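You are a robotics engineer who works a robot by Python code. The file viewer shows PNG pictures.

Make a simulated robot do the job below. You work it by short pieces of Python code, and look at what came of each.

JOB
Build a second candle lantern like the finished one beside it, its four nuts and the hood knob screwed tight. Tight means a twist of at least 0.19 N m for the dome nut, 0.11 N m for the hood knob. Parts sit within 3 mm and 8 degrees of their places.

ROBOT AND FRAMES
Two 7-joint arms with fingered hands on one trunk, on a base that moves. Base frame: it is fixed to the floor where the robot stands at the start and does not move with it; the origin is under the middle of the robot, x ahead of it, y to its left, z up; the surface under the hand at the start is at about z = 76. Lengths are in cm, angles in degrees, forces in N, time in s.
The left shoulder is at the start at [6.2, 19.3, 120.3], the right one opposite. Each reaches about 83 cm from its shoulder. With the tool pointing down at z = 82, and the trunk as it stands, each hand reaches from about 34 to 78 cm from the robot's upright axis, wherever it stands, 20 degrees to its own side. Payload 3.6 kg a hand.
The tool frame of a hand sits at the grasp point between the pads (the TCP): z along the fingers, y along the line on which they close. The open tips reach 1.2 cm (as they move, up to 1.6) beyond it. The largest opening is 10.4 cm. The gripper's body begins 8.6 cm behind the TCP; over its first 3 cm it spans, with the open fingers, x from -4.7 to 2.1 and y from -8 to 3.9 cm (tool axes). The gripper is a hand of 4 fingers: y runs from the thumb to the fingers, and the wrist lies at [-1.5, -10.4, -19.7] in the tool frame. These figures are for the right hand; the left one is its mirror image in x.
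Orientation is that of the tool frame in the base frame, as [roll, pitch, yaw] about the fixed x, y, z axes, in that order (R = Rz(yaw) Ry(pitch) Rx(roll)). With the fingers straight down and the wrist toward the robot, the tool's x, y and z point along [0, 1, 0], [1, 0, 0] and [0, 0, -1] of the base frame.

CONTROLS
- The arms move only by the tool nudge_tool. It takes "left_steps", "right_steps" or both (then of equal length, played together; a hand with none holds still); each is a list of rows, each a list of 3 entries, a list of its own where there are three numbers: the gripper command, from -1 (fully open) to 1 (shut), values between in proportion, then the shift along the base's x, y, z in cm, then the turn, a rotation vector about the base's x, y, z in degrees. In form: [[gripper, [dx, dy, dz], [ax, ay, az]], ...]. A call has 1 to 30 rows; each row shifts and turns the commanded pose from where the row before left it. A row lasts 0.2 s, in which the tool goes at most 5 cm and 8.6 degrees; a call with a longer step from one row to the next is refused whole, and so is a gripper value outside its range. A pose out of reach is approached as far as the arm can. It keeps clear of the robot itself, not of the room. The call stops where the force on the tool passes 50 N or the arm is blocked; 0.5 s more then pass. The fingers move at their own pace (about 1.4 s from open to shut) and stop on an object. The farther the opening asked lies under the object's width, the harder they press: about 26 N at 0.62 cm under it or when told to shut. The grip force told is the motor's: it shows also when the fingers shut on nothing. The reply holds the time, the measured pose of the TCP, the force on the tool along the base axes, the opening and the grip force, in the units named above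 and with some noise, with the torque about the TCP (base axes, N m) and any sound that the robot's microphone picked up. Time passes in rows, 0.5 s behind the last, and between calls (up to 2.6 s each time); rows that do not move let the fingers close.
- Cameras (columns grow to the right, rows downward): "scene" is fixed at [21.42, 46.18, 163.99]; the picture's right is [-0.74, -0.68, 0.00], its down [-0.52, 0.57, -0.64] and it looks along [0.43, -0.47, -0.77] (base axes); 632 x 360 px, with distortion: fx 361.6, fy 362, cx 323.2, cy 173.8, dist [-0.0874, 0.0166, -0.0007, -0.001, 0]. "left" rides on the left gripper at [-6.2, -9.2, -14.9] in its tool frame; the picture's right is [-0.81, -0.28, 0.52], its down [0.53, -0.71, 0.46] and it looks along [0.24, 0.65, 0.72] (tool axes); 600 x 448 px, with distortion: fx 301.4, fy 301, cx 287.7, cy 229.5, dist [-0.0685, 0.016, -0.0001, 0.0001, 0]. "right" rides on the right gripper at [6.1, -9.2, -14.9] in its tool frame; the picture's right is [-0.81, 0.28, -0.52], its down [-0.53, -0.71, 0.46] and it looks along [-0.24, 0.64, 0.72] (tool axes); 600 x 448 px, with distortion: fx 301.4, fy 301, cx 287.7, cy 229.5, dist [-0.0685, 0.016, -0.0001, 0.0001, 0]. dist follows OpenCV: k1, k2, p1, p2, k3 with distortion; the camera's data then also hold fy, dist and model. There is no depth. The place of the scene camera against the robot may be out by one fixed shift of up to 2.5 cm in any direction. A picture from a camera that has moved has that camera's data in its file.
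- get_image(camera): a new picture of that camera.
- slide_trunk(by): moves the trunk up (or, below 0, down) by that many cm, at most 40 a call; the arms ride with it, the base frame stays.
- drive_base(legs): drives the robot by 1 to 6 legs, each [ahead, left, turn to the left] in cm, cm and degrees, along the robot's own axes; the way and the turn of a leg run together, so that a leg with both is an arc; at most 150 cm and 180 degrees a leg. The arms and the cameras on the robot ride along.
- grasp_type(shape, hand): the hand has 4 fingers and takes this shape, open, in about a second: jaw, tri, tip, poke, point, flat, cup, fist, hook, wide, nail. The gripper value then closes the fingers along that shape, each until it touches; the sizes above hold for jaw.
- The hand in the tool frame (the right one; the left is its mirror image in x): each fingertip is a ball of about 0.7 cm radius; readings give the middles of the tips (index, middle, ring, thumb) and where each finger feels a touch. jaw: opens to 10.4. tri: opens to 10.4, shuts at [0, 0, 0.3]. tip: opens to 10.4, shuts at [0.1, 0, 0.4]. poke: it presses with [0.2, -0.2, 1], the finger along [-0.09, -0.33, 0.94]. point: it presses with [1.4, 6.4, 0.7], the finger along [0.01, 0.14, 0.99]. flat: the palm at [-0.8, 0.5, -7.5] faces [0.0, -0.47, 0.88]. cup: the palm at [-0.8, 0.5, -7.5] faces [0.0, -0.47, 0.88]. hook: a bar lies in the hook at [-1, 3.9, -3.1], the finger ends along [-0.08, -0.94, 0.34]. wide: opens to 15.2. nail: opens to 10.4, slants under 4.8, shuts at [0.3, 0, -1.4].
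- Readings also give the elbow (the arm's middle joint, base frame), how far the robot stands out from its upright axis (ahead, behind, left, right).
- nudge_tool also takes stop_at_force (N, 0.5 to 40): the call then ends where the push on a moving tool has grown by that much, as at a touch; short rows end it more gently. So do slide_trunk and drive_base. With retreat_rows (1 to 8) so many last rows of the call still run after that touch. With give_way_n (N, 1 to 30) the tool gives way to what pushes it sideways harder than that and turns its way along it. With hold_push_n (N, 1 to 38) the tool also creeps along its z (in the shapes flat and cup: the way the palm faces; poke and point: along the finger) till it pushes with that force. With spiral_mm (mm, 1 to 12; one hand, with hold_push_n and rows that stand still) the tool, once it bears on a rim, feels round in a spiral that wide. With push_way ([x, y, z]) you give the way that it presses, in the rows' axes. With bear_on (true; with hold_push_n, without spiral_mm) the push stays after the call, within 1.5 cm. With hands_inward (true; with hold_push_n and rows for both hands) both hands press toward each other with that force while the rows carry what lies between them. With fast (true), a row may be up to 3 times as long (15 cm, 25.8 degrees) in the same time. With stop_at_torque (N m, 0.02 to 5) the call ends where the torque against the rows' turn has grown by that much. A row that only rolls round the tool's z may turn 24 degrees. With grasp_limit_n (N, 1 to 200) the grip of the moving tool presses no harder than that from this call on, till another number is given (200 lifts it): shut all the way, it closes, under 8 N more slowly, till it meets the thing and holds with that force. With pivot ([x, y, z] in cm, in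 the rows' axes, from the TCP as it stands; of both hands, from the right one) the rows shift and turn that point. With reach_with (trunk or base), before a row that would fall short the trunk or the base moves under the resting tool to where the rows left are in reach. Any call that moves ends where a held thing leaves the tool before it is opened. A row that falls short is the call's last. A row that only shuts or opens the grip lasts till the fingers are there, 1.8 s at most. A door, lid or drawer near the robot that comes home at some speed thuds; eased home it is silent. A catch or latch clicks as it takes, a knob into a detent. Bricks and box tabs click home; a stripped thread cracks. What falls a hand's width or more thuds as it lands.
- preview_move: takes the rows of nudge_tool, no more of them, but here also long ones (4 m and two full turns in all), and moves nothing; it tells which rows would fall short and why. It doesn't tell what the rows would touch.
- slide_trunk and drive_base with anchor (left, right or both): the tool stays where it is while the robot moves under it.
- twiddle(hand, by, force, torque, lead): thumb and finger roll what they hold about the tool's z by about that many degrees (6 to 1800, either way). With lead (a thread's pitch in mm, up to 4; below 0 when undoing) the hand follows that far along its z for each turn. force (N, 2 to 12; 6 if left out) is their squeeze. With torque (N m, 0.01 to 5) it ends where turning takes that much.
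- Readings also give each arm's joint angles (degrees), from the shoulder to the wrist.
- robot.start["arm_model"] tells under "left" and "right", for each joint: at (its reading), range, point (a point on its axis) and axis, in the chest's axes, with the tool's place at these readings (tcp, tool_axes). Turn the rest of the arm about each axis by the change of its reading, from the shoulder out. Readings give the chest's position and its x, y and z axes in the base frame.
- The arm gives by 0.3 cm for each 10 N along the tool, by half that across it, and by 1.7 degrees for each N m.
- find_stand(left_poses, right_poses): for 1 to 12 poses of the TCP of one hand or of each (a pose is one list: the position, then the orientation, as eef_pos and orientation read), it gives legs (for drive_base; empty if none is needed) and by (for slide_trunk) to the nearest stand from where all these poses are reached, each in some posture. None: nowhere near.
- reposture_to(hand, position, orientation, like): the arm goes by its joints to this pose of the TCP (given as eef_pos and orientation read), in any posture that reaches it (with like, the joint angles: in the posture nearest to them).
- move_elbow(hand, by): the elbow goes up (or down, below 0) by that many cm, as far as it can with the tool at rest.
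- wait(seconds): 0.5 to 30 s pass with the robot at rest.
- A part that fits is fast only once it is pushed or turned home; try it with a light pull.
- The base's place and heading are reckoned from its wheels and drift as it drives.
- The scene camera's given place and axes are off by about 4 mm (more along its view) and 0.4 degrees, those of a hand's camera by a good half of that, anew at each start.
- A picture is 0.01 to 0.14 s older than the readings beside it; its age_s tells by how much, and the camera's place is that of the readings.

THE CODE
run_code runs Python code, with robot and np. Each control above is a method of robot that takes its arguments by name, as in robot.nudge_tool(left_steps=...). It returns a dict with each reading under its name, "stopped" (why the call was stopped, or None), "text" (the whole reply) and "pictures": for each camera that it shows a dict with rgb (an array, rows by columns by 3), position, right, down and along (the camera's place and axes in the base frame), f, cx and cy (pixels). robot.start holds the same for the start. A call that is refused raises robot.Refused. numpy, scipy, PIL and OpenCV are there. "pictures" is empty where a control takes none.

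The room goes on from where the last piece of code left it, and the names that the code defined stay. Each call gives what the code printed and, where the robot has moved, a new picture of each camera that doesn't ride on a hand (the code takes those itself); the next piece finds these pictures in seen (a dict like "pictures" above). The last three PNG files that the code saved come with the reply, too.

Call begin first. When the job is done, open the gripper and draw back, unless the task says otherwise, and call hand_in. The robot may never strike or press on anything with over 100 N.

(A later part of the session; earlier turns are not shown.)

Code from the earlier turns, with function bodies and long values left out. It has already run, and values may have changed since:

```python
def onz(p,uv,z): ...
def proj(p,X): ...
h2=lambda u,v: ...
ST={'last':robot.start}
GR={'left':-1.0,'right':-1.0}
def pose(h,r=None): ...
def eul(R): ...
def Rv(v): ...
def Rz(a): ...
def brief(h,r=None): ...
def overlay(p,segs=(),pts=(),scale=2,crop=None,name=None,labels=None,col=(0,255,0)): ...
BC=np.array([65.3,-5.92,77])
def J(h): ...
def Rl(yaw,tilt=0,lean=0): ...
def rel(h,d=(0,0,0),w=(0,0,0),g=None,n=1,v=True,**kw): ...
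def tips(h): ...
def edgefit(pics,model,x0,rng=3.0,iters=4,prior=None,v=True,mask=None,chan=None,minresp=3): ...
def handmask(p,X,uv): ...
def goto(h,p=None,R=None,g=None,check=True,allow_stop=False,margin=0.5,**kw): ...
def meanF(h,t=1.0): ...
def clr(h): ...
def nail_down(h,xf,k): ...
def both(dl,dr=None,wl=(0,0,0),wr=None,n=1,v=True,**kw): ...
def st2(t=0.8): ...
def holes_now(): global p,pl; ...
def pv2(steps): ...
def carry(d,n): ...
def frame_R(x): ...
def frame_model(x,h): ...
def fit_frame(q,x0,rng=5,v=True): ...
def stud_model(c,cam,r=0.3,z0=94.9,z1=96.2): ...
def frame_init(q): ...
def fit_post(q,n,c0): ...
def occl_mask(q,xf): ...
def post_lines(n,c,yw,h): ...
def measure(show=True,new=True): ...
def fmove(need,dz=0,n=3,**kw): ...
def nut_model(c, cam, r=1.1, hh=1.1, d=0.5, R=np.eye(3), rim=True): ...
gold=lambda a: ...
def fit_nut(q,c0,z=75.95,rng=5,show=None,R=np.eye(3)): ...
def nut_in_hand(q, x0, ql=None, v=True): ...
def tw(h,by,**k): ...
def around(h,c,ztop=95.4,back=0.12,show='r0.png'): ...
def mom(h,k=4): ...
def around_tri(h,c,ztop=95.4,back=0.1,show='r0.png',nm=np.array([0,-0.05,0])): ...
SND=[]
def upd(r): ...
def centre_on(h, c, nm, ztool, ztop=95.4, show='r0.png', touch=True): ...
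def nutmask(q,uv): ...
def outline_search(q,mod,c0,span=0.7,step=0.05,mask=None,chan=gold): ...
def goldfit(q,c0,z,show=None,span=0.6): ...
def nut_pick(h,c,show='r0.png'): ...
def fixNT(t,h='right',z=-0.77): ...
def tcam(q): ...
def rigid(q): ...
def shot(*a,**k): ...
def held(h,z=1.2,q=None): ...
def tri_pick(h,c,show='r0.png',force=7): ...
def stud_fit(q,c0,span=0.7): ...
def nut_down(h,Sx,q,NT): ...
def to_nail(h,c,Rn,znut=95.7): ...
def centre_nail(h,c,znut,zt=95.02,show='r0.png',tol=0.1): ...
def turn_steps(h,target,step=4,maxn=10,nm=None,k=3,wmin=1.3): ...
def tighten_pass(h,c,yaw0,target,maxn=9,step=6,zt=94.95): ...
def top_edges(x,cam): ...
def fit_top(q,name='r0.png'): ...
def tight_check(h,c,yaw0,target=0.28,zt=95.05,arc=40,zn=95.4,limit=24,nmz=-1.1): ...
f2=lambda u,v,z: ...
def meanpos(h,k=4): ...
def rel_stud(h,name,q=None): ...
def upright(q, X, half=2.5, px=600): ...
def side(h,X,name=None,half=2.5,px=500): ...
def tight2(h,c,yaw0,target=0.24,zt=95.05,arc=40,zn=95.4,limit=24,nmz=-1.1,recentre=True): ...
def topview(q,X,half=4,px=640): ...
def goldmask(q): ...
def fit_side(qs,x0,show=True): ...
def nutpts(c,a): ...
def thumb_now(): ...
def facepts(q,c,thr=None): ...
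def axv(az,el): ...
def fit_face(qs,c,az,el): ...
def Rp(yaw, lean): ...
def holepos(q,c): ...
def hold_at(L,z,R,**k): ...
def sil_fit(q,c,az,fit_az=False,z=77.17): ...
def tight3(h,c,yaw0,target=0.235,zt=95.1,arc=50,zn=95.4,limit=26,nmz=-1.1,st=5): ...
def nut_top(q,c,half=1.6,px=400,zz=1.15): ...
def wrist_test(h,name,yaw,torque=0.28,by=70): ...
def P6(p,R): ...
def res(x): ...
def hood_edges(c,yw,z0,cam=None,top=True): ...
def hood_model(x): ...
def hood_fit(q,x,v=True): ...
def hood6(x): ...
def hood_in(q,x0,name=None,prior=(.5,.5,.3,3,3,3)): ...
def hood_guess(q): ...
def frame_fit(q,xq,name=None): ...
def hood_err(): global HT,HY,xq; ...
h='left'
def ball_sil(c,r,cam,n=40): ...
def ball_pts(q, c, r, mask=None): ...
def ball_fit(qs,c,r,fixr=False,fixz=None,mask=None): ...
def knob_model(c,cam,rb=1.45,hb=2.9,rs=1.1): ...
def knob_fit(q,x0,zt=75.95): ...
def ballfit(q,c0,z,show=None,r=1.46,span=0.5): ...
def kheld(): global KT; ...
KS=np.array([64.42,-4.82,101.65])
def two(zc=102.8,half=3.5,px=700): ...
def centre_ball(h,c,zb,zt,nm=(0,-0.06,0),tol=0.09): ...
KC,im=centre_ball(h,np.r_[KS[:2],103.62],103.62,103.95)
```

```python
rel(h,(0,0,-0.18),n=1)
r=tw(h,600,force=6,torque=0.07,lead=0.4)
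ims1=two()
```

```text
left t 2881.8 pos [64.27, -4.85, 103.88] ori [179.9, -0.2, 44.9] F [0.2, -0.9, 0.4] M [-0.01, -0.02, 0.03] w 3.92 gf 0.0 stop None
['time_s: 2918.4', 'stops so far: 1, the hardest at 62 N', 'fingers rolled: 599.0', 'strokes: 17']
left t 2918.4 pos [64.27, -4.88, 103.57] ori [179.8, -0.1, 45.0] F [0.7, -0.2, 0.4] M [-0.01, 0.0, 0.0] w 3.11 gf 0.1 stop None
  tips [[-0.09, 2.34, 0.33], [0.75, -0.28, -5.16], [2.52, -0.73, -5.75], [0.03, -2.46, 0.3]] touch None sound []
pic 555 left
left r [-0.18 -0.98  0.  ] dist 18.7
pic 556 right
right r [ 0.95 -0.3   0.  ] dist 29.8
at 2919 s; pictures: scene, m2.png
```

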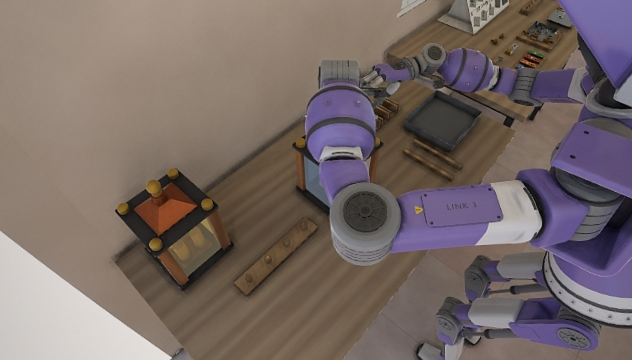

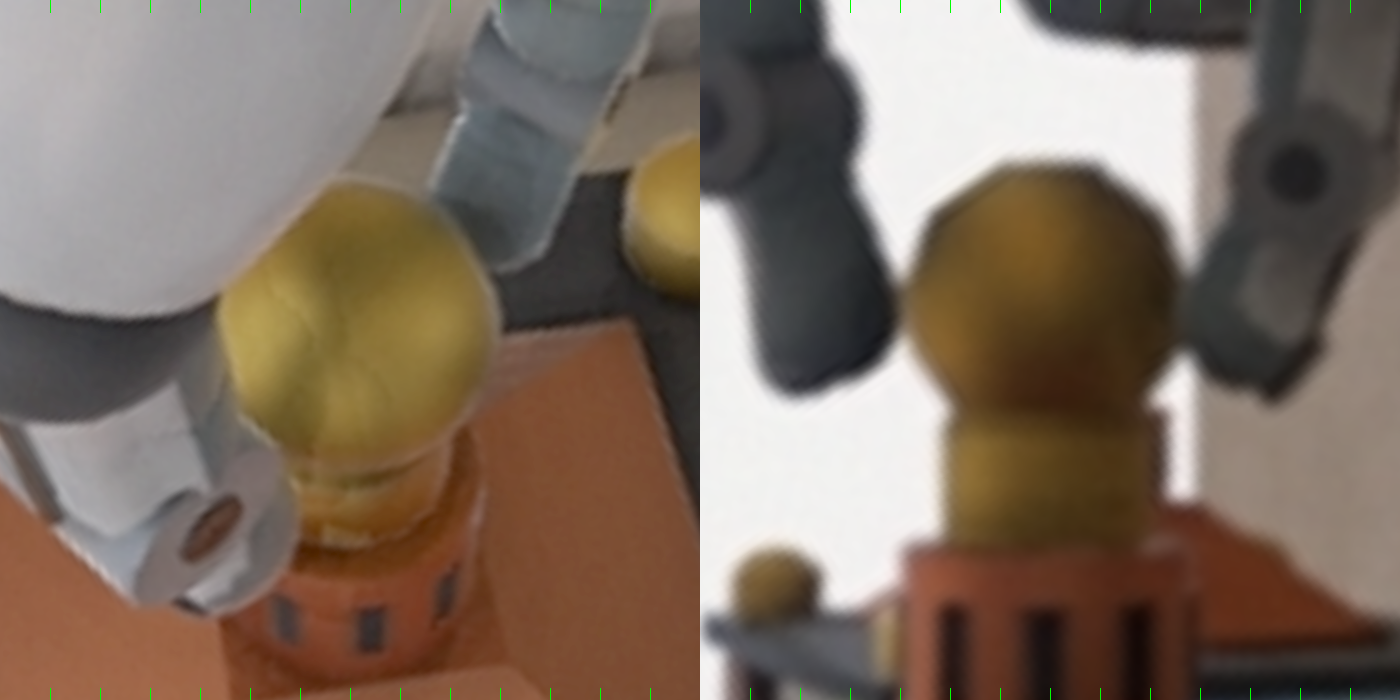

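```python
rel(h,(0,0,0.22),n=1)
r=tw(h,300,force=8,torque=0.08,lead=0.01)
ims1=two()
```

```text
left t 2920.0 pos [64.26, -4.85, 103.86] ori [179.8, -0.1, 44.9] F [0.0, -0.7, 0.0] M [0.0, -0.04, -0.04] w 3.88 gf 0.1 stop None
['time_s: 2925.3', 'stops so far: 1, the hardest at 62 N', 'fingers rolled: 53.0', 'strokes: 1', 'stopped: the twist at the wrist rose to the torque asked for']
left t 2925.3 pos [64.27, -4.82, 103.86] ori [179.8, -0.1, 44.9] F [0.2, -0.4, 0.3] M [0.03, 0.02, -0.01] w 2.44 gf 0.0 stop the twist at the wrist rose to the torque asked for
  tips [[-0.92, 2.12, 0.44], [0.77, -0.38, -4.97], [2.44, -0.61, -5.89], [0.93, -2.1, 0.43]] touch None sound []
pic 557 left
left r [-0.19 -0.98  0.  ] dist 19.1
pic 558 right
right r [ 0.95 -0.3   0.  ] dist 29.8
at 2926 s; pictures: scene, m2.png
```

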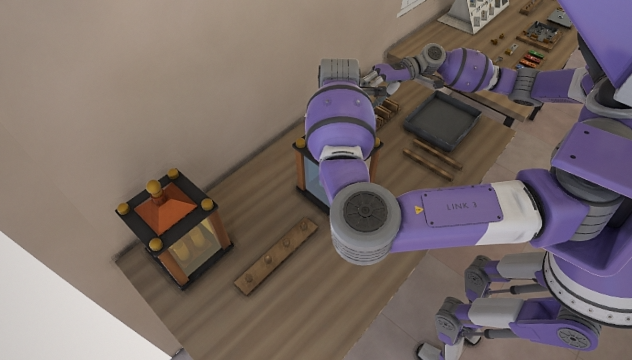

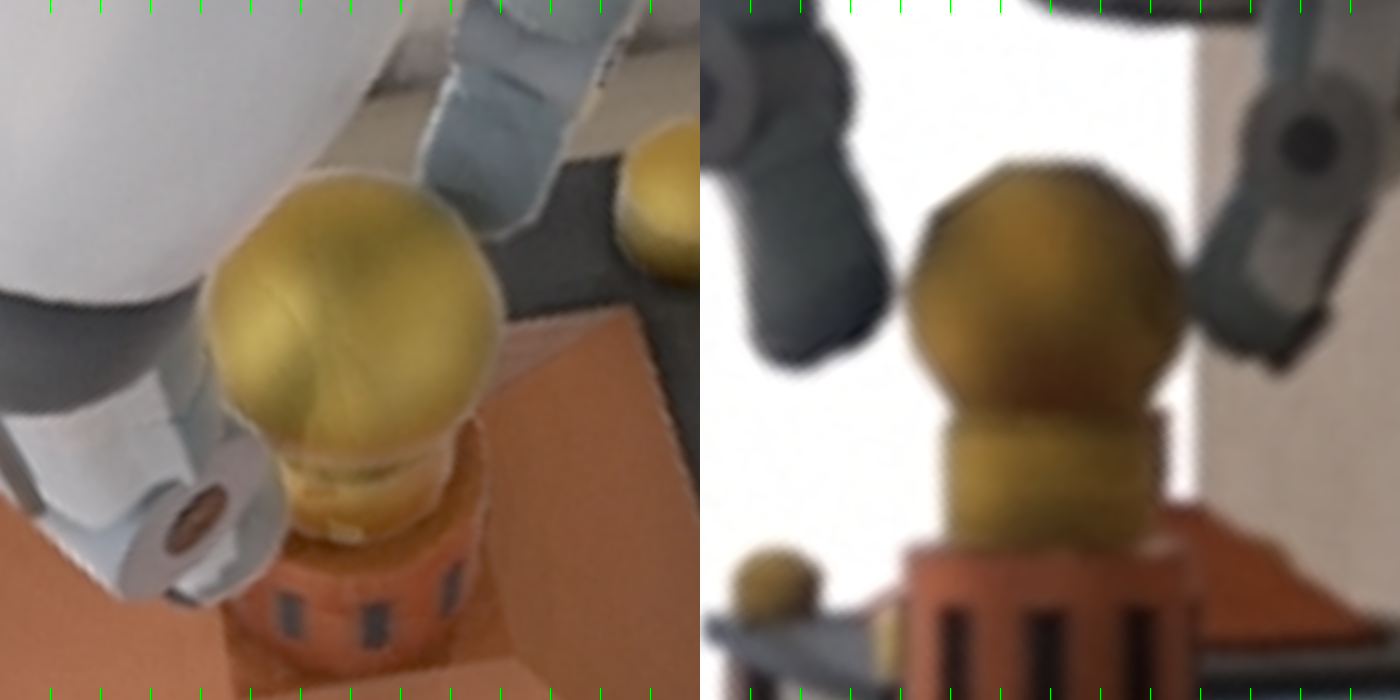

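```python
r=tw(h,150,force=12,torque=0.155,lead=0.01); J(h); print(SND)
ims1=two()
```

```text
['time_s: 2948.1', 'stops so far: 1, the hardest at 62 N', 'fingers rolled: 140.0', 'strokes: 4', 'stopped: the twist at the wrist rose to the torque asked for']
left t 2948.1 pos [64.21, -4.88, 103.77] ori [-179.9, 0.3, 45.2] F [-0.1, -1.0, 0.1] M [0.03, 0.01, -0.02] w 4.58 gf 0.0 stop the twist at the wrist rose to the torque asked for
  tips [[-0.04, 2.99, 0.37], [0.89, -0.41, -4.76], [2.55, -0.72, -5.64], [0.09, -3.06, 0.36]] touch None sound []
  J [104.5, 52.2, -74.7, 100.6, 85.1, -61.9, 1.9] elbow [36.4, 22.41, 119.19]
[]
pic 559 left
left r [-0.19 -0.98  0.  ] dist 18.9
pic 560 right
right r [ 0.95 -0.3   0.  ] dist 29.8
at 2949 s; pictures: scene, m2.png
```

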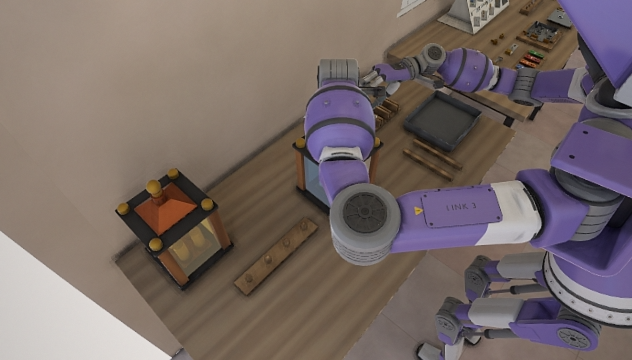

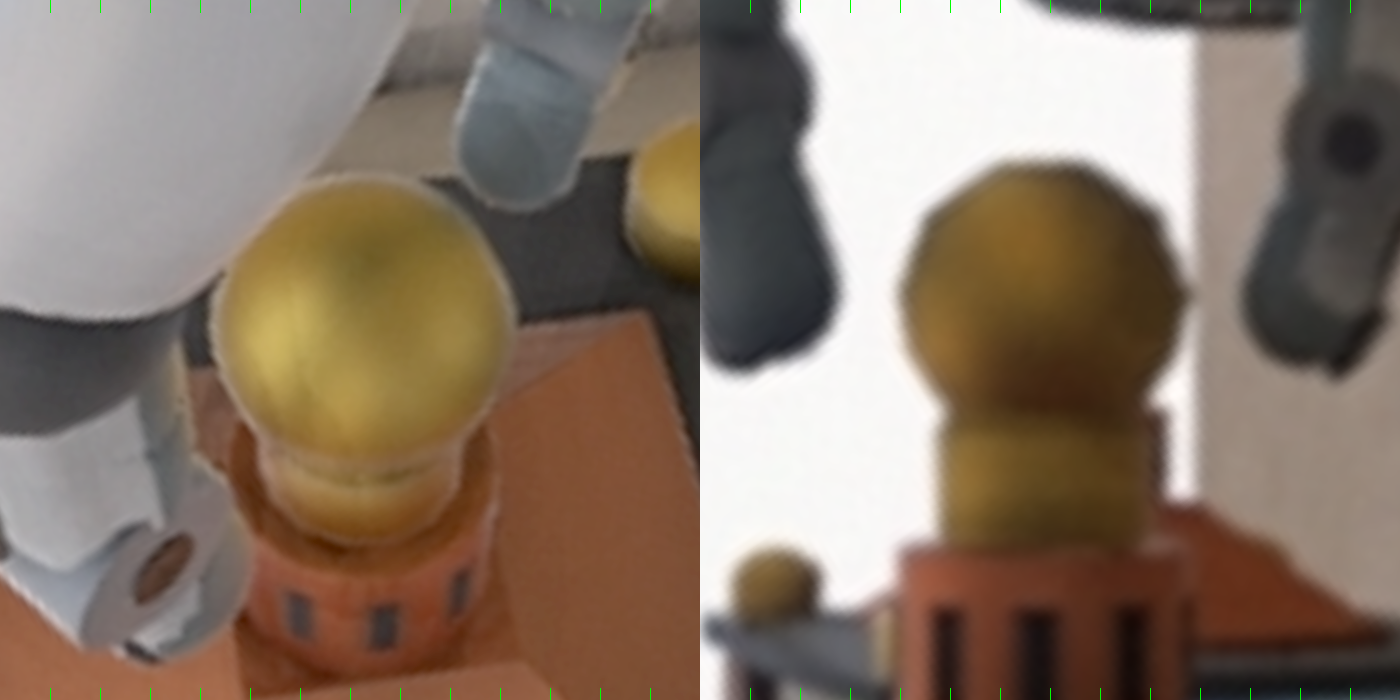

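```python
rel(h,(0,0,4.2),n=4,v=False,stop_at_force=4)
upd(robot.grasp_type(shape='tri',hand=h)); GR[h]=-1; rel(h,g=0.1,n=1,v=False)
goto(h,np.r_[KS[:2],106.8],Rl(-25),astep=6,margin=None,v=False)
KC,im=centre_ball(h,np.r_[KC[:2],103.33],103.33,103.6,nm=(0,0.03,0))
F0,M0=mom(h,6); print('free',F0,M0)
rel(h,g=1,n=4,grasp_limit_n=14); tips(h)
def rd(k=4):
    F,M=mom(h,k); piv=np.r_[KC[:2],103.3]-pose(h)[0]; return F,(M-np.cross(piv/100,F))[2]
F,Mz=rd(); print('grip',F,'%.3f'%Mz)
for i in range(9):
    d=np.clip(F*0.025,-0.1,0.1)*(np.abs(F)>1.2)
    r=rel(h,d,(0,0,-4),n=2,v=False)
    F,Mz=rd(); print(i,'yaw %.0f'%(eul(pose(h)[1])[2]-90),F,'Mz %.3f'%Mz,'w',ST['last'][h+'_gripper_width'],'z',pose(h)[0][2])
    if Mz>0.14:
        F,Mz=rd(8); print(' confirm',F,'%.3f'%Mz)
        if Mz>0.135: break
    if np.linalg.norm(F)>5: break
F1,M1=None,None
rel(h,g=0.1,n=1,v=False); rel(h,n=2,v=False); F1,M1=mom(h,6); print('free after',F1,M1,SND)
ims1=two()
```

```text
pic 561 left
ball in tool [-0.12  0.01  3.4 ] z 106.73
pic 562 left
ball in tool [-0.11 -0.06  1.1 ] z 104.43
pic 563 left
ball in tool [0.16 0.07 0.24] z 103.57
pic 564 left
ball in tool [-0.1  -0.11  0.17] z 103.5
pic 565 left
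ball in tool [0.13 0.04 0.36] z 103.69
pic 566 left
ball in tool [-0.11  0.04  0.29] z 103.62
left t 2963.1 pos [64.3, -4.88, 103.68] ori [179.9, -0.1, 65.2] F [-0.4, 1.0, 0.3] M [0.0, -0.03, -0.02] w 4.74 gf 0.1 stop None
free [-0.06  0.03 -0.06] [ 0.   -0.01  0.01]
left t 2969.2 pos [64.32, -4.81, 103.4] ori [179.8, 0.1, 65.3] F [0.9, -2.3, -0.3] M [-0.05, -0.02, -0.01] w 2.04 gf 13.6 stop None
  tips [[-0.92, 1.49, 0.45], [0.89, 1.54, 0.38], [2.46, -0.48, -6.47], [-0.03, -1.9, 0.19]] touch [[-0.73, 1.16, 0.15], [0.76, 1.22, 0.19], None, [-0.04, -1.5, 0.04]] sound []
grip [ 0.66 -0.42 -0.01] 0.021
0 yaw -29 [ 0.68 -0.73 -0.03] Mz 0.080 w 1.93 z 103.47
1 yaw -33 [ 0.24 -0.03 -0.17] Mz 0.134 w 1.9 z 103.51
2 yaw -36 [ 0.48 -0.19 -0.18] Mz 0.094 w 1.89 z 103.57
3 yaw -40 [ 0.15 -0.21 -0.01] Mz 0.067 w 1.86 z 103.61
4 yaw -44 [-0.35  0.47 -0.01] Mz 0.076 w 1.78 z 103.52
5 yaw -49 [-0.41  0.69  0.13] Mz 0.027 w 1.91 z 103.57
6 yaw -53 [-0.43  0.17 -0.41] Mz 0.019 w 1.93 z 103.61
7 yaw -57 [0.14 0.8  0.12] Mz 0.034 w 1.61 z 103.58
8 yaw -60 [ 0.66  1.43 -0.02] Mz 0.063 w 1.58 z 103.57
free after [-0.03  0.02 -0.01] [-0.01 -0.01  0.01] []
pic 567 left
left r [-0.45 -0.89  0.  ] dist 18.9
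pic 568 right
right r [ 0.95 -0.3   0.  ] dist 29.8
at 3003 s; pictures: scene, m2.png
```

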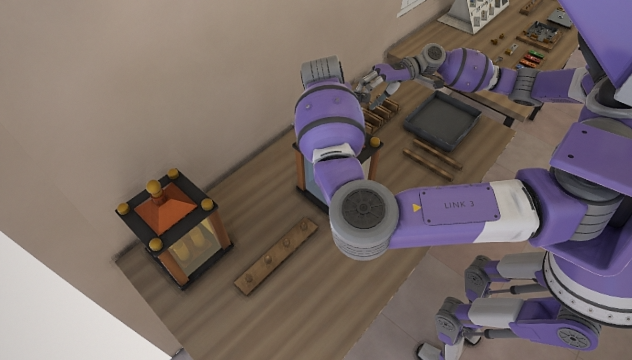

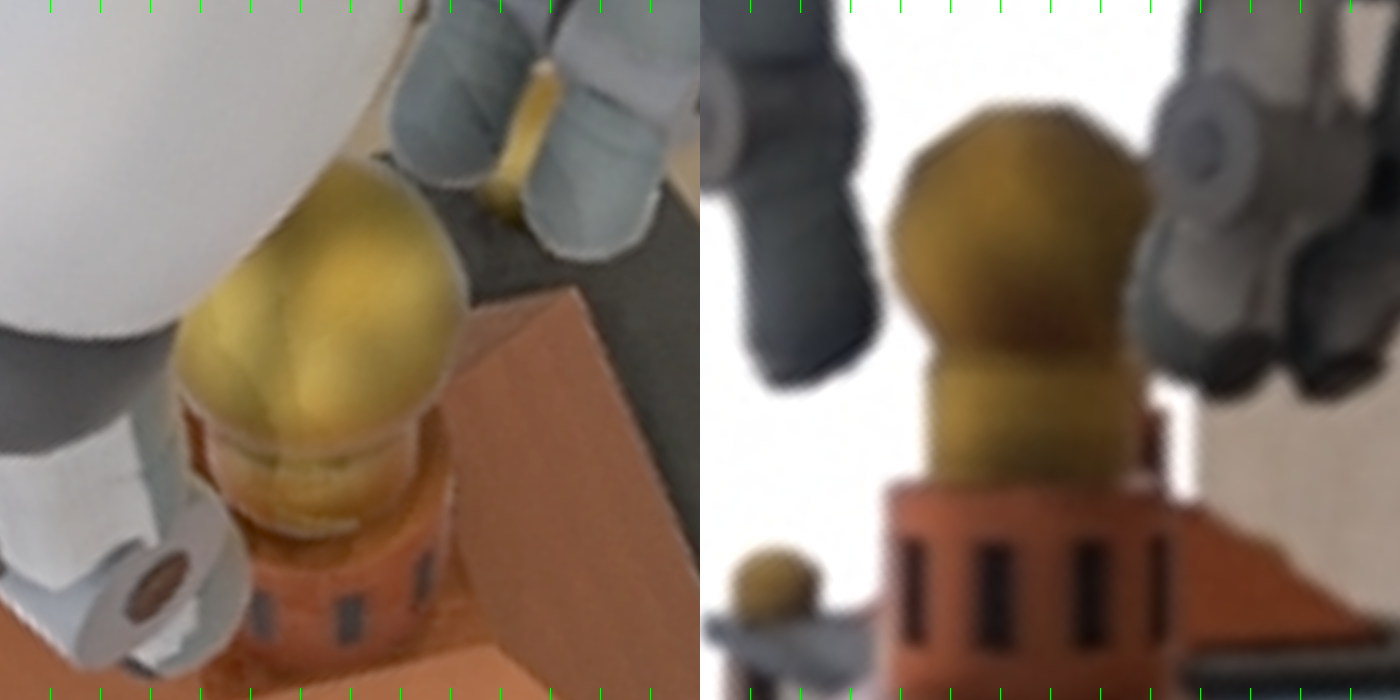

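```python
rel(h,g=0.0,n=1,v=False)
rel(h,(0,0,4.5),n=5,stop_at_force=4)
q=shot(h,'a.png',2)
I2=side('right',np.r_[BC[:2],97.5],'m2.png',half=9,px=900)
```

```text
left t 3005.5 pos [64.18, -4.71, 107.95] ori [179.6, 0.0, 29.4] F [-0.1, 0.2, 0.5] M [0.01, -0.02, -0.02] w 5.12 gf 0.1 stop None
pic 569 left
pic 570 right
at 3007 s; pictures: scene, a.png, m2.png
```

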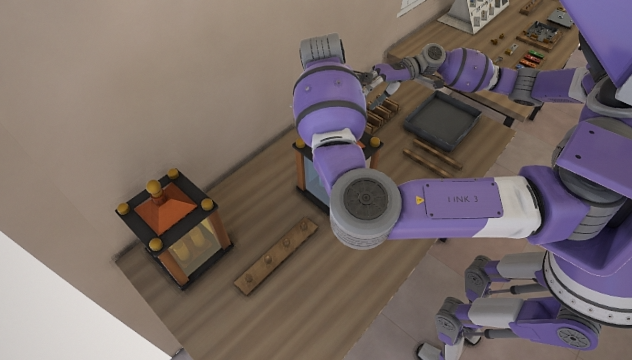

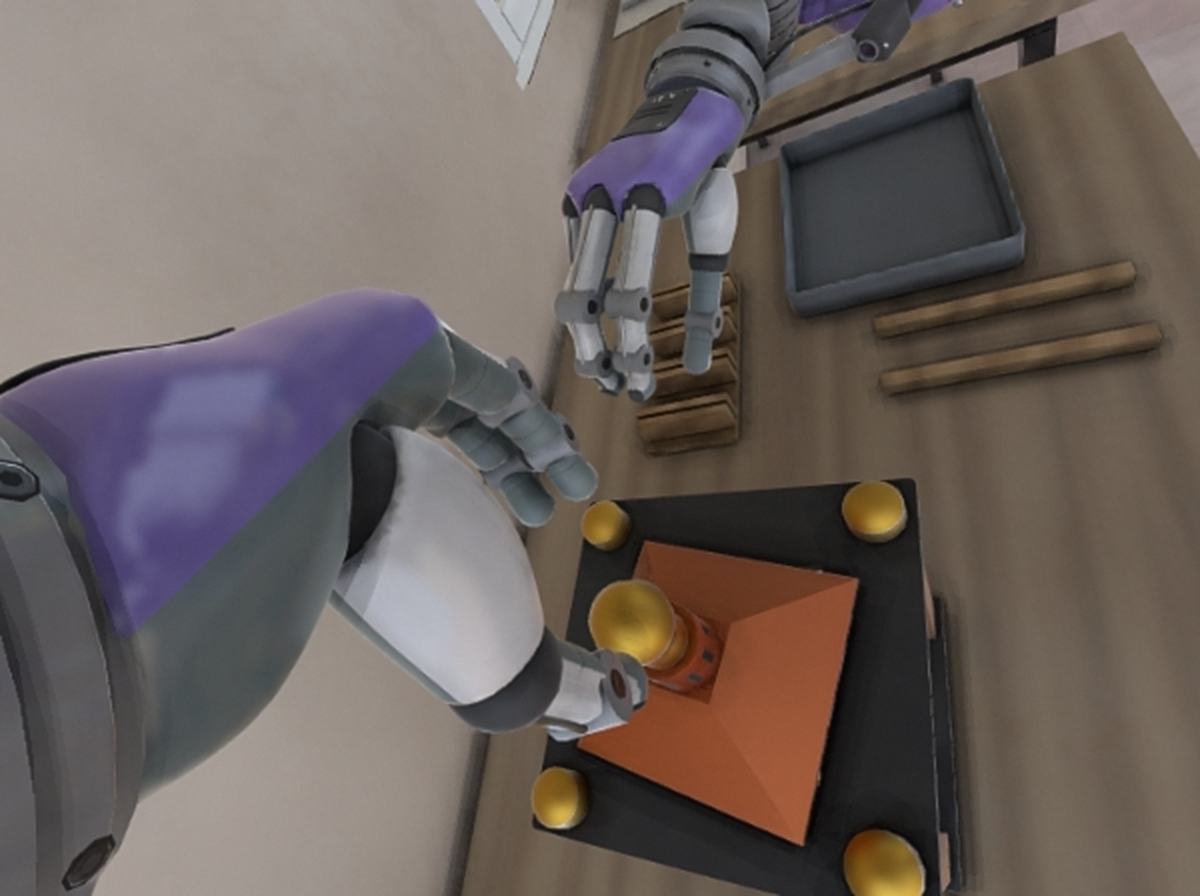

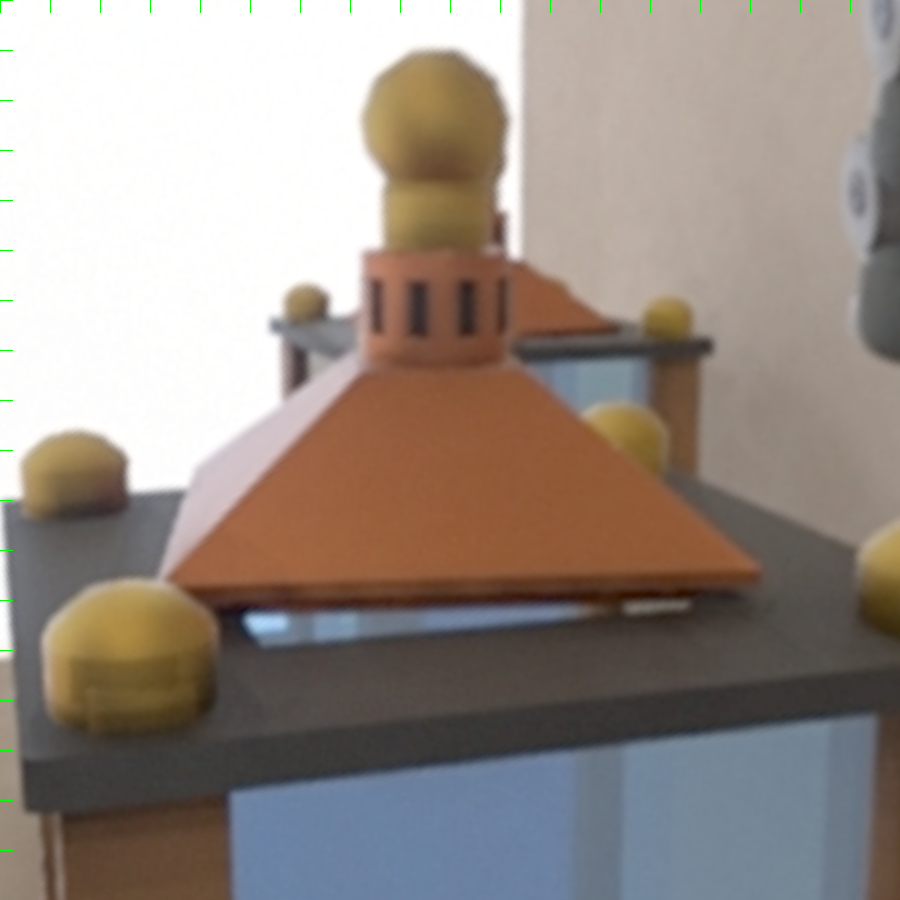

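```python
def hood6(x):
    Rm=Rv(np.array([x[3],x[4],0]))@Rz(x[5]); L=hood_edges((0,0),0,0,top=False)
    return [np.array(x[:3])+l@Rm.T for l in L]
cs=[onz(q,h2(*uv),96.35) for uv in [(646,541),(858,578),(804,845)]]; print(cs)
c0=(cs[0]+cs[2])/2; yw=np.degrees(np.arctan2(*(cs[0]-cs[1])[1::-1])); print(c0,yw)
def hood_in2(q,x0,name=None,prior=(.5,.5,.05,1.5,1.5,3)):
    B=proj(q,[np.array(x0[:3])+[0,0,7.65]])[0]
    mk=lambda p,X,uv: handmask(p,X,uv)&(np.linalg.norm(uv-B,axis=1)>30)
    x=np.array(x0,float)
    for rg in (5,2.5): x=edgefit([q],hood6,x,rng=rg,iters=4,prior=list(prior),mask=mk,v=False)
    xf_=frame_fit(q,x)
    if name: overlay(q,hood6(x)+top_edges(xf_,q['position'])[:4],name=name)
    e=np.r_[xf_[:2]-x[:2],xf_[2]-x[5]]; print('hood',np.round(x,2),'err',np.round(e,2)); return x,e
xq,e=hood_in2(q,np.r_[c0,0,0,yw],'a.png')
KC,im=ballfit(q,np.r_[xq[:2],103.95],103.95); print(KC)
KC,im=centre_ball(h,KC,103.95,104.1,nm=(0,0.03,0),tol=0.12)
ims1=two()
```

```text
[array([ 68.06, -10.32,  96.35]), array([58.05, -8.2 , 96.35]), array([60.13,  1.87, 96.35])]
[64.09 -4.22 96.35] -11.93133290654371
fit [64.185 -4.751 -1.383] n [84] med res 0.43
hood [ 64.21  -4.25  96.22  -0.44  -0.35 -12.16] err [-0.03 -0.5  10.78]
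[ 64.23  -4.31 103.95]
pic 571 left
ball in tool [ 0.21 -0.39  4.03] z 107.98
pic 572 left
ball in tool [0.15 0.17 1.01] z 104.96
pic 573 left
ball in tool [0.02 0.01 0.09] z 104.04
left t 3010.8 pos [64.39, -4.35, 104.05] ori [179.6, 0.0, 29.4] F [0.4, 0.3, 0.8] M [0.01, -0.04, 0.01] w 5.12 gf 0.0 stop None
pic 574 left
left r [-0.48 -0.87  0.  ] dist 19.3
pic 575 right
right r [ 0.95 -0.3   0.  ] dist 29.8
at 3012 s; pictures: scene, a.png, m2.png
```

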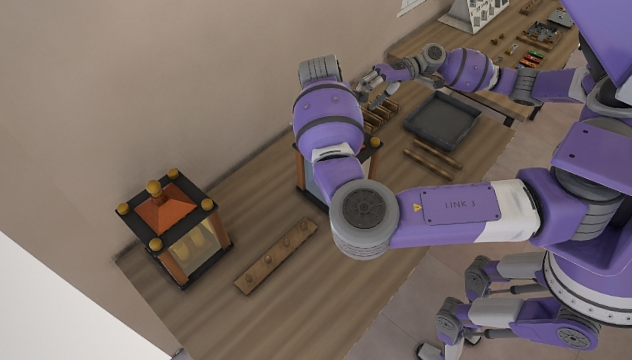

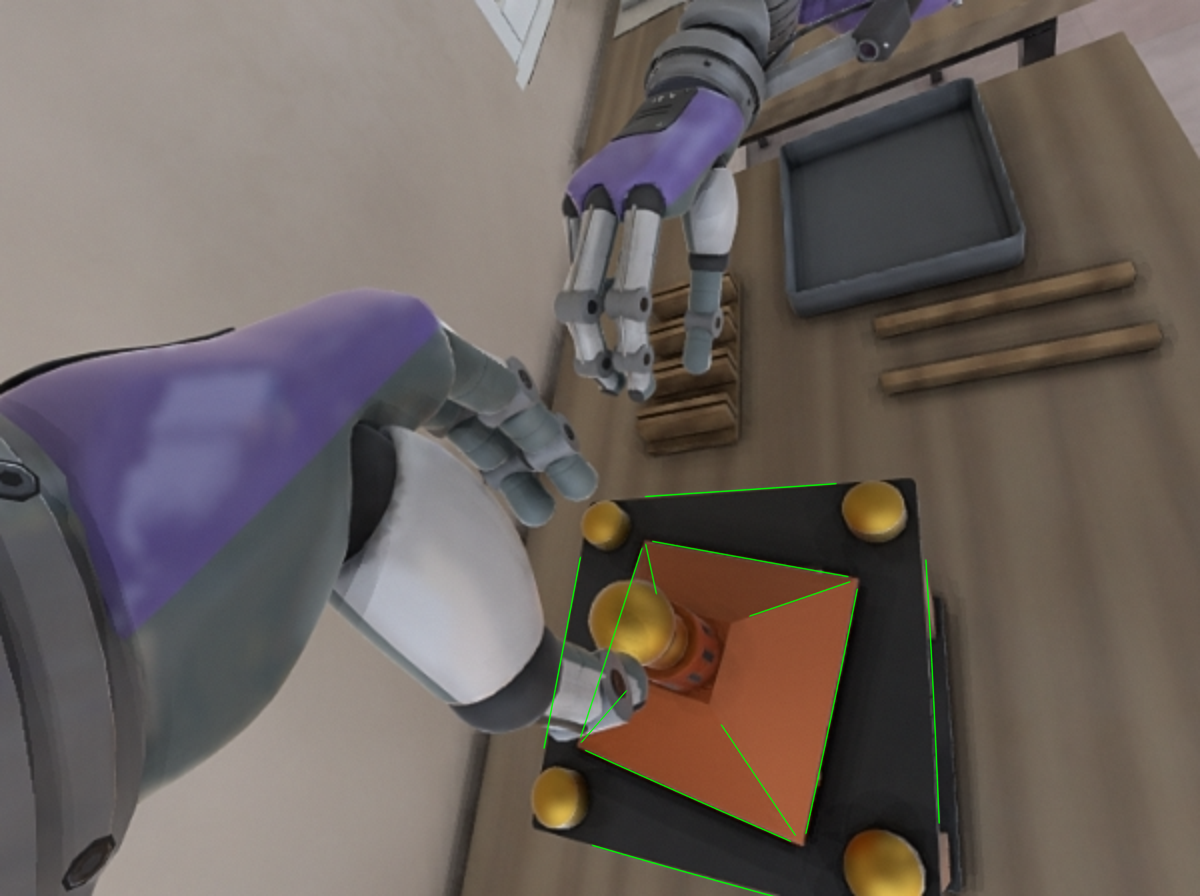

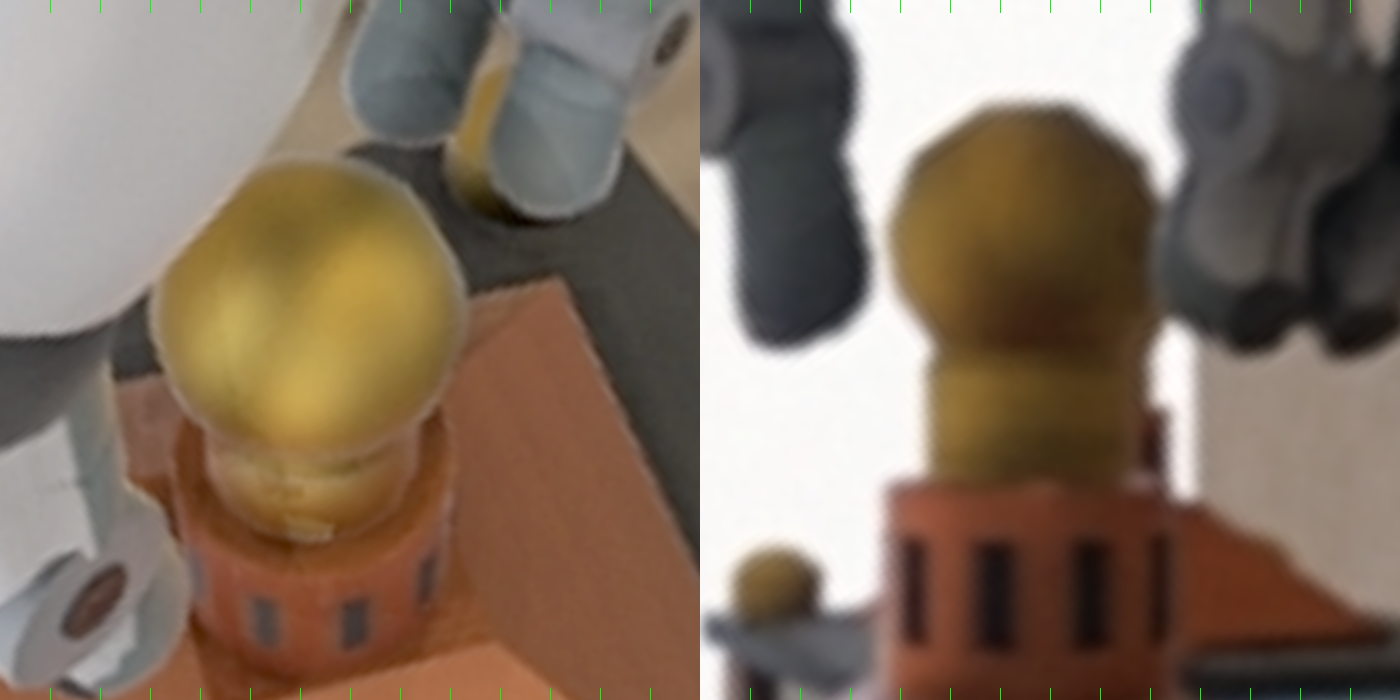

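```python
rel(h,g=1,n=5,grasp_limit_n=9); tips(h)
rel(h,(0,0,0.35),n=2); print(meanF(h))
q=shot(h); xq,e=hood_in2(q,xq+[0,0,0.35,0,0,0],prior=(.5,.5,.2,2,2,3))
rel(h,(e[0],e[1],0),(0,0,e[2]),n=8,stop_at_force=4); tips(h)
q=shot(h); xq,e=hood_in2(q,xq+[e[0],e[1],0,0,0,e[2]],'a.png',prior=(.5,.5,.2,2,2,3))
I2=side('right',np.r_[BC[:2],97.5],'m2.png',half=9,px=900)
```

```text
left t 3014.5 pos [64.41, -4.35, 104.0] ori [179.5, 0.0, 29.4] F [-0.3, 0.5, -0.2] M [0.0, -0.04, 0.01] w 1.8 gf 9.4 stop None
  tips [[-0.91, 1.49, 0.39], [0.83, 1.48, 0.44], [2.54, -0.6, -6.37], [0.07, -1.99, 0.31]] touch [[-0.69, 1.1, 0.21], [0.53, 1.09, 0.15], None, [-0.05, -1.51, -0.03]] sound []
left t 3015.2 pos [64.43, -4.32, 104.24] ori [179.6, 0.0, 29.4] F [-0.6, -0.8, -2.9] M [0.01, -0.01, 0.0] w 1.81 gf 9.3 stop None
meanF [-0.05, 0.23, -2.72] M [0.01, -0.01, 0.02] w 1.81 gf 8.3
[-0.05  0.23 -2.72]
pic 576 left
fit [64.325 -4.823 -0.328] n [90] med res 0.5
hood [ 64.17  -4.1   96.58   0.14   0.22 -12.51] err [ 0.16 -0.72 12.19]
left t 3018.7 pos [64.59, -5.07, 104.45] ori [179.9, -0.3, 41.5] F [-0.3, 0.1, -2.6] M [-0.05, 0.01, 0.02] w 1.81 gf 9.4 stop None
  tips [[-0.89, 1.51, 0.45], [0.83, 1.48, 0.44], [2.49, -0.52, -6.61], [0.07, -1.99, 0.31]] touch [[-0.76, 1.06, 0.32], [0.59, 1.15, 0.27], None, [-0.05, -1.51, -0.06]] sound []
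pic 577 left
fit [64.231 -4.749 -0.986] n [76] med res 0.31
hood [64.24 -4.81 96.69  0.64  0.27 -0.41] err [-0.01  0.06 -0.58]
pic 578 right
at 3020 s; pictures: scene, a.png, m2.png
```

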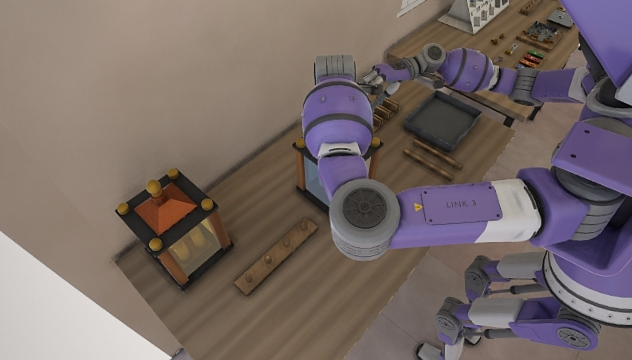

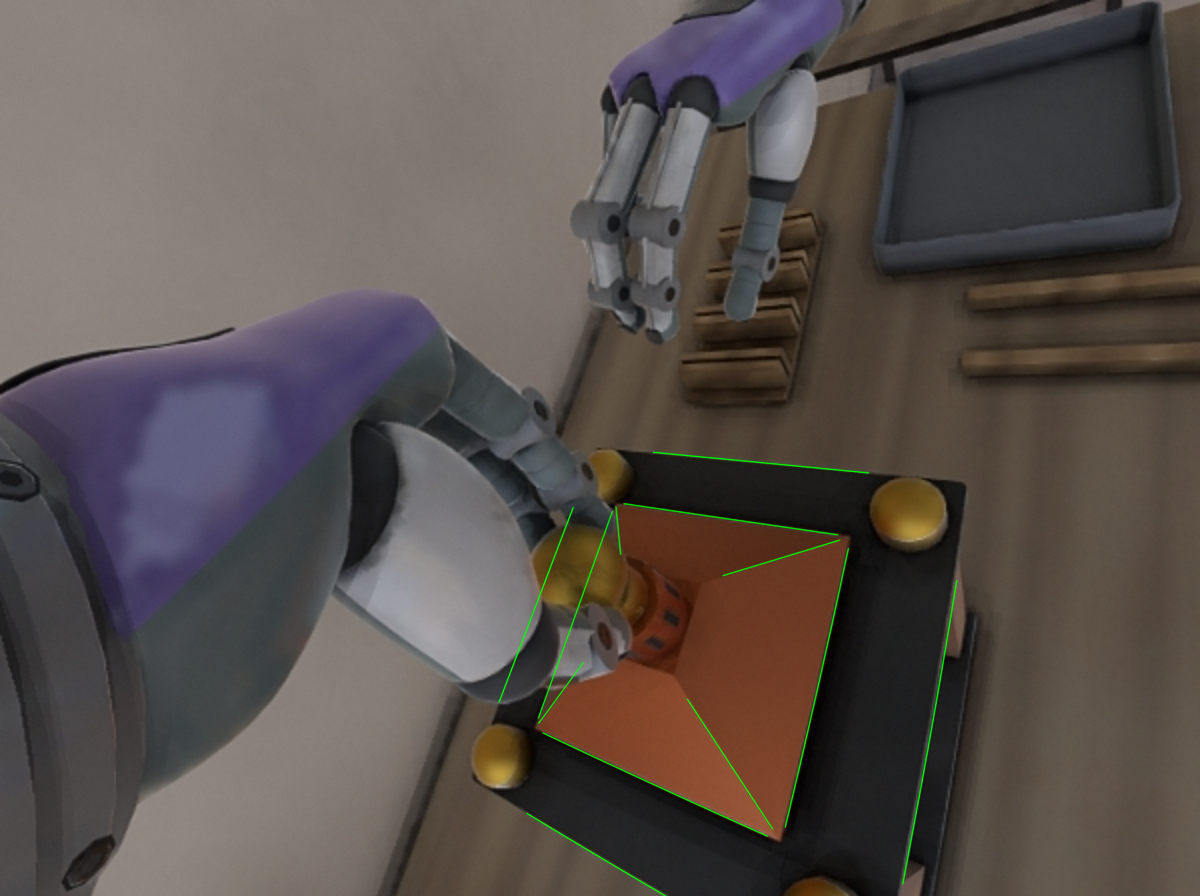

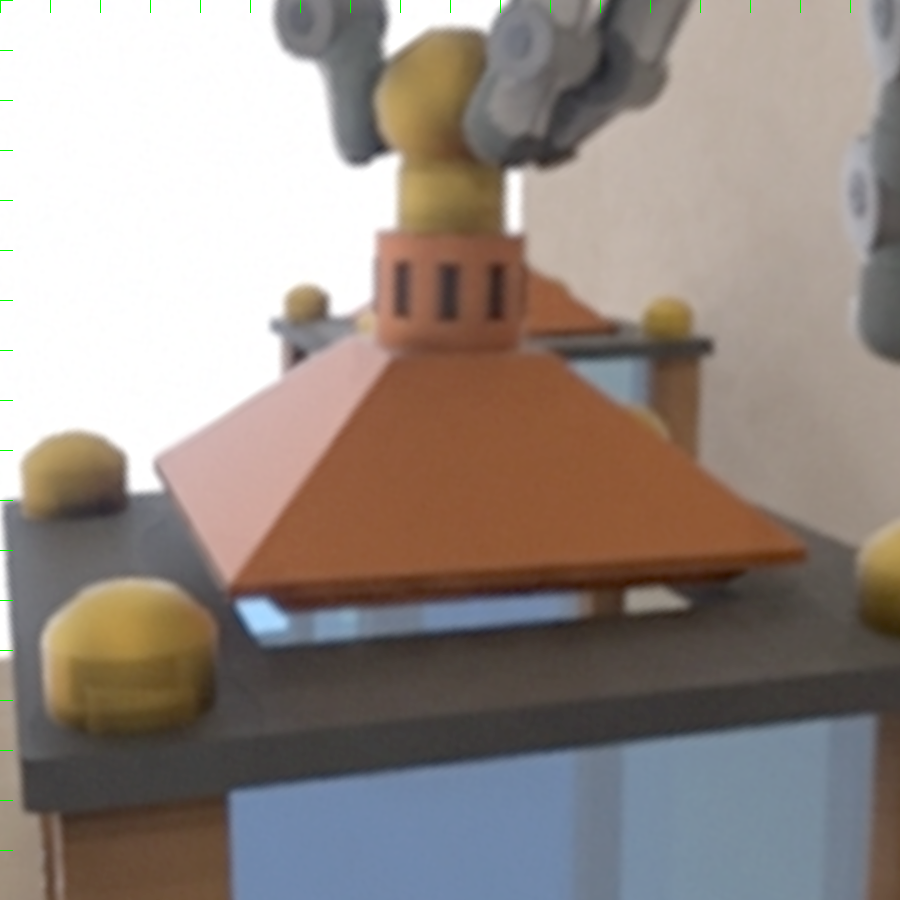

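```python
rel(h,(0,0.04,-1.4),(0,0,-0.5),n=12,stop_at_force=4); tips(h); print(meanF(h))
q=shot(h); xq,e=hood_in2(q,np.r_[xq[:2],95.8,0,0,xq[5]],prior=(.5,.5,.3,2,2,3))
I2=side('right',np.r_[BC[:2],97.5],'m2.png',half=9,px=900)
```

```text
left t 3022.5 pos [64.66, -4.94, 102.98] ori [179.9, -0.3, 40.7] F [-1.2, -0.8, 0.8] M [-0.01, -0.05, -0.02] w 1.78 gf 9.1 stop None
  tips [[-0.84, 1.39, 0.37], [0.84, 1.37, 0.36], [2.49, -0.52, -6.61], [0.07, -1.99, 0.31]] touch [[-0.68, 0.94, 0.17], [0.61, 0.9, 0.12], None, [-0.1, -1.55, -0.07]] sound []
meanF [-0.11, 0.61, 0.04] M [-0.01, 0.0, -0.03] w 1.78 gf 8.9
[-0.11  0.61  0.04]
pic 579 left
fit [64.332 -4.739 -0.762] n [61] med res 0.11
hood [64.42 -4.91 95.57 -0.03 -1.14 -0.9 ] err [-0.09  0.17  0.14]
pic 580 right
at 3025 s; pictures: scene, m2.png
```

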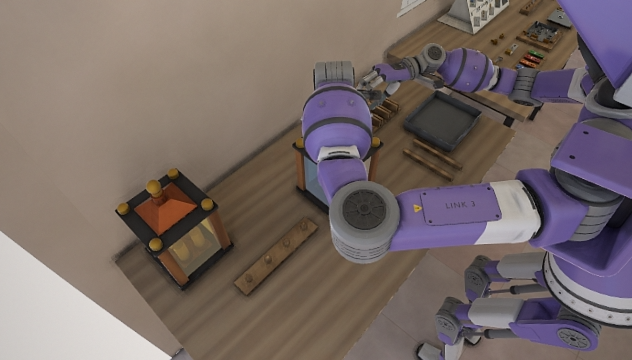

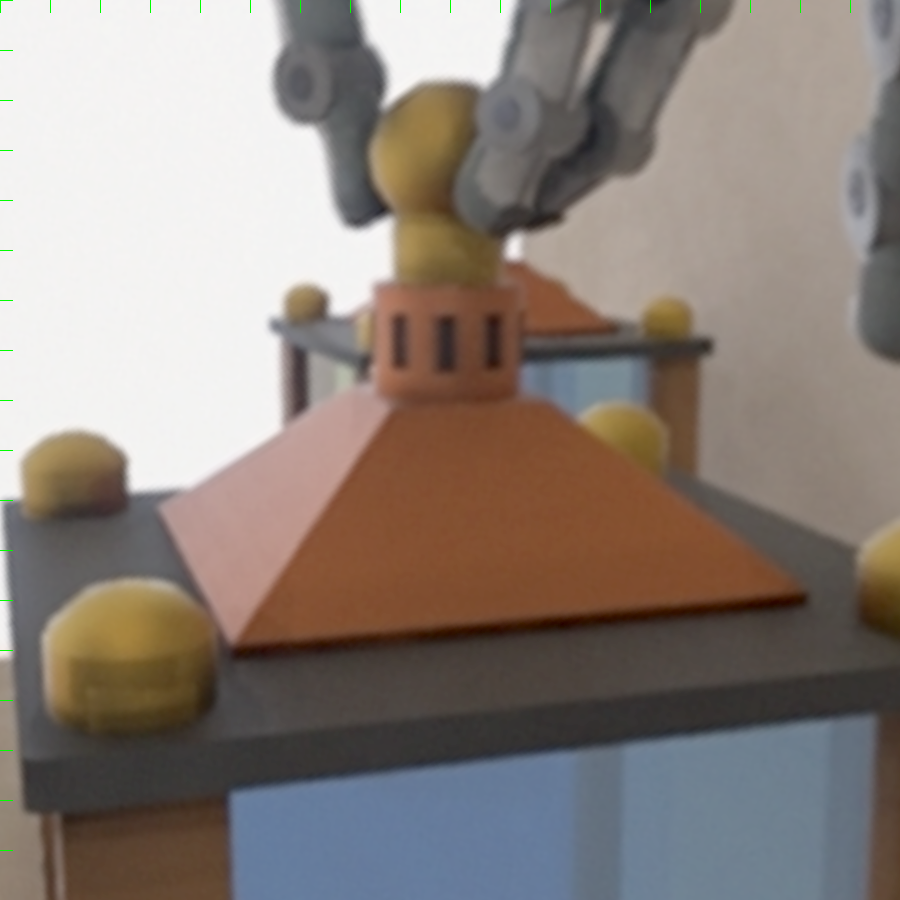

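```python
rel(h,g=0.1,n=1,v=False); rel(h,n=2,v=False)
rel(h,(0,0,0.9),n=2,v=False)
goto(h,None,Rl(-35),astep=5,margin=None,v=False,stop_at_force=4)
KC,im=centre_ball(h,np.r_[KS[:2],103.33],103.33,103.88,nm=(0,0.0,0),tol=0.13)
rel(h,g=1,n=4,grasp_limit_n=15); tips(h)
def knob_top():
    q=shot('right'); im,_,_=upright(q,np.r_[KS[:2],104.5],1.5,300); col=im[:,130:170].astype(float).mean(1); b=col[:,2]
    j=np.argmax(b<(b[:10].mean()+b[-30:].mean())/2); return 104.5+(150-j)/100
F,Mz=rd(); print('grip',F,'%.3f'%Mz,'top',knob_top()); top0=knob_top()
for i in range(7):
    d=np.clip(F*0.025,-0.1,0.1)*(np.abs(F)>1.2); d[2]=0 if F[2]>1.0 else -0.04
    r=rel(h,d,(0,0,-4),n=2,v=False)
    F,Mz=rd(); kt=knob_top(); print(i,'yaw %.0f'%(eul(pose(h)[1])[2]-90),F,'Mz %.3f'%Mz,'w',ST['last'][h+'_gripper_width'],'z',pose(h)[0][2],'top %.2f'%kt)
    if Mz>0.14:
        F,Mz=rd(8); print(' confirm',F,'%.3f'%Mz)
        if Mz>0.135: break
    if np.linalg.norm(F[:2])>4 or kt>top0+0.15: break
rel(h,g=0.1,n=1,v=False); rel(h,n=2,v=False); print(SND,knob_top())
ims1=two()
```

```text
pic 581 left
ball in tool [-0.01 -0.19  0.65] z 103.98
pic 582 left
ball in tool [-0.12 -0.09  0.55] z 103.88
pic 583 left
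ball in tool [-0.08 -0.    0.42] z 103.75
pic 584 left
ball in tool [ 0.07 -0.06  0.52] z 103.85
left t 3032.8 pos [64.48, -4.96, 103.85] ori [179.9, 0.3, 55.1] F [-0.9, 0.1, -0.1] M [0.0, 0.01, 0.0] w 4.63 gf 0.0 stop None
left t 3034.8 pos [64.48, -4.96, 103.82] ori [179.9, 0.3, 55.1] F [-0.1, -0.6, -0.8] M [0.0, 0.03, -0.02] w 2.15 gf 11.0 stop None
  tips [[-1.0, 1.51, 0.39], [0.92, 1.71, 0.48], [2.47, -0.69, -6.19], [-0.01, -2.09, 0.32]] touch [[-0.7, 1.11, 0.32], [0.73, 1.3, 0.29], None, [0.01, -1.58, 0.2]] sound []
pic 585 right
grip [ 0.04 -0.09  0.03] -0.003 top 104.66
pic 586 right
pic 587 right
0 yaw -39 [-0.24 -0.12 -0.16] Mz 0.035 w 2.08 z 103.82 top 104.66
pic 588 right
1 yaw -42 [ 1.32  1.46 -0.02] Mz 0.143 w 2.05 z 103.73 top 104.70
 confirm [1.05 0.84 0.15] 0.169
pic 589 right
[] 104.67
pic 590 left
left r [-0.14 -0.99  0.  ] dist 19.0
pic 591 right
right r [ 0.95 -0.3   0.  ] dist 29.8
at 3052 s; pictures: scene, m2.png
```

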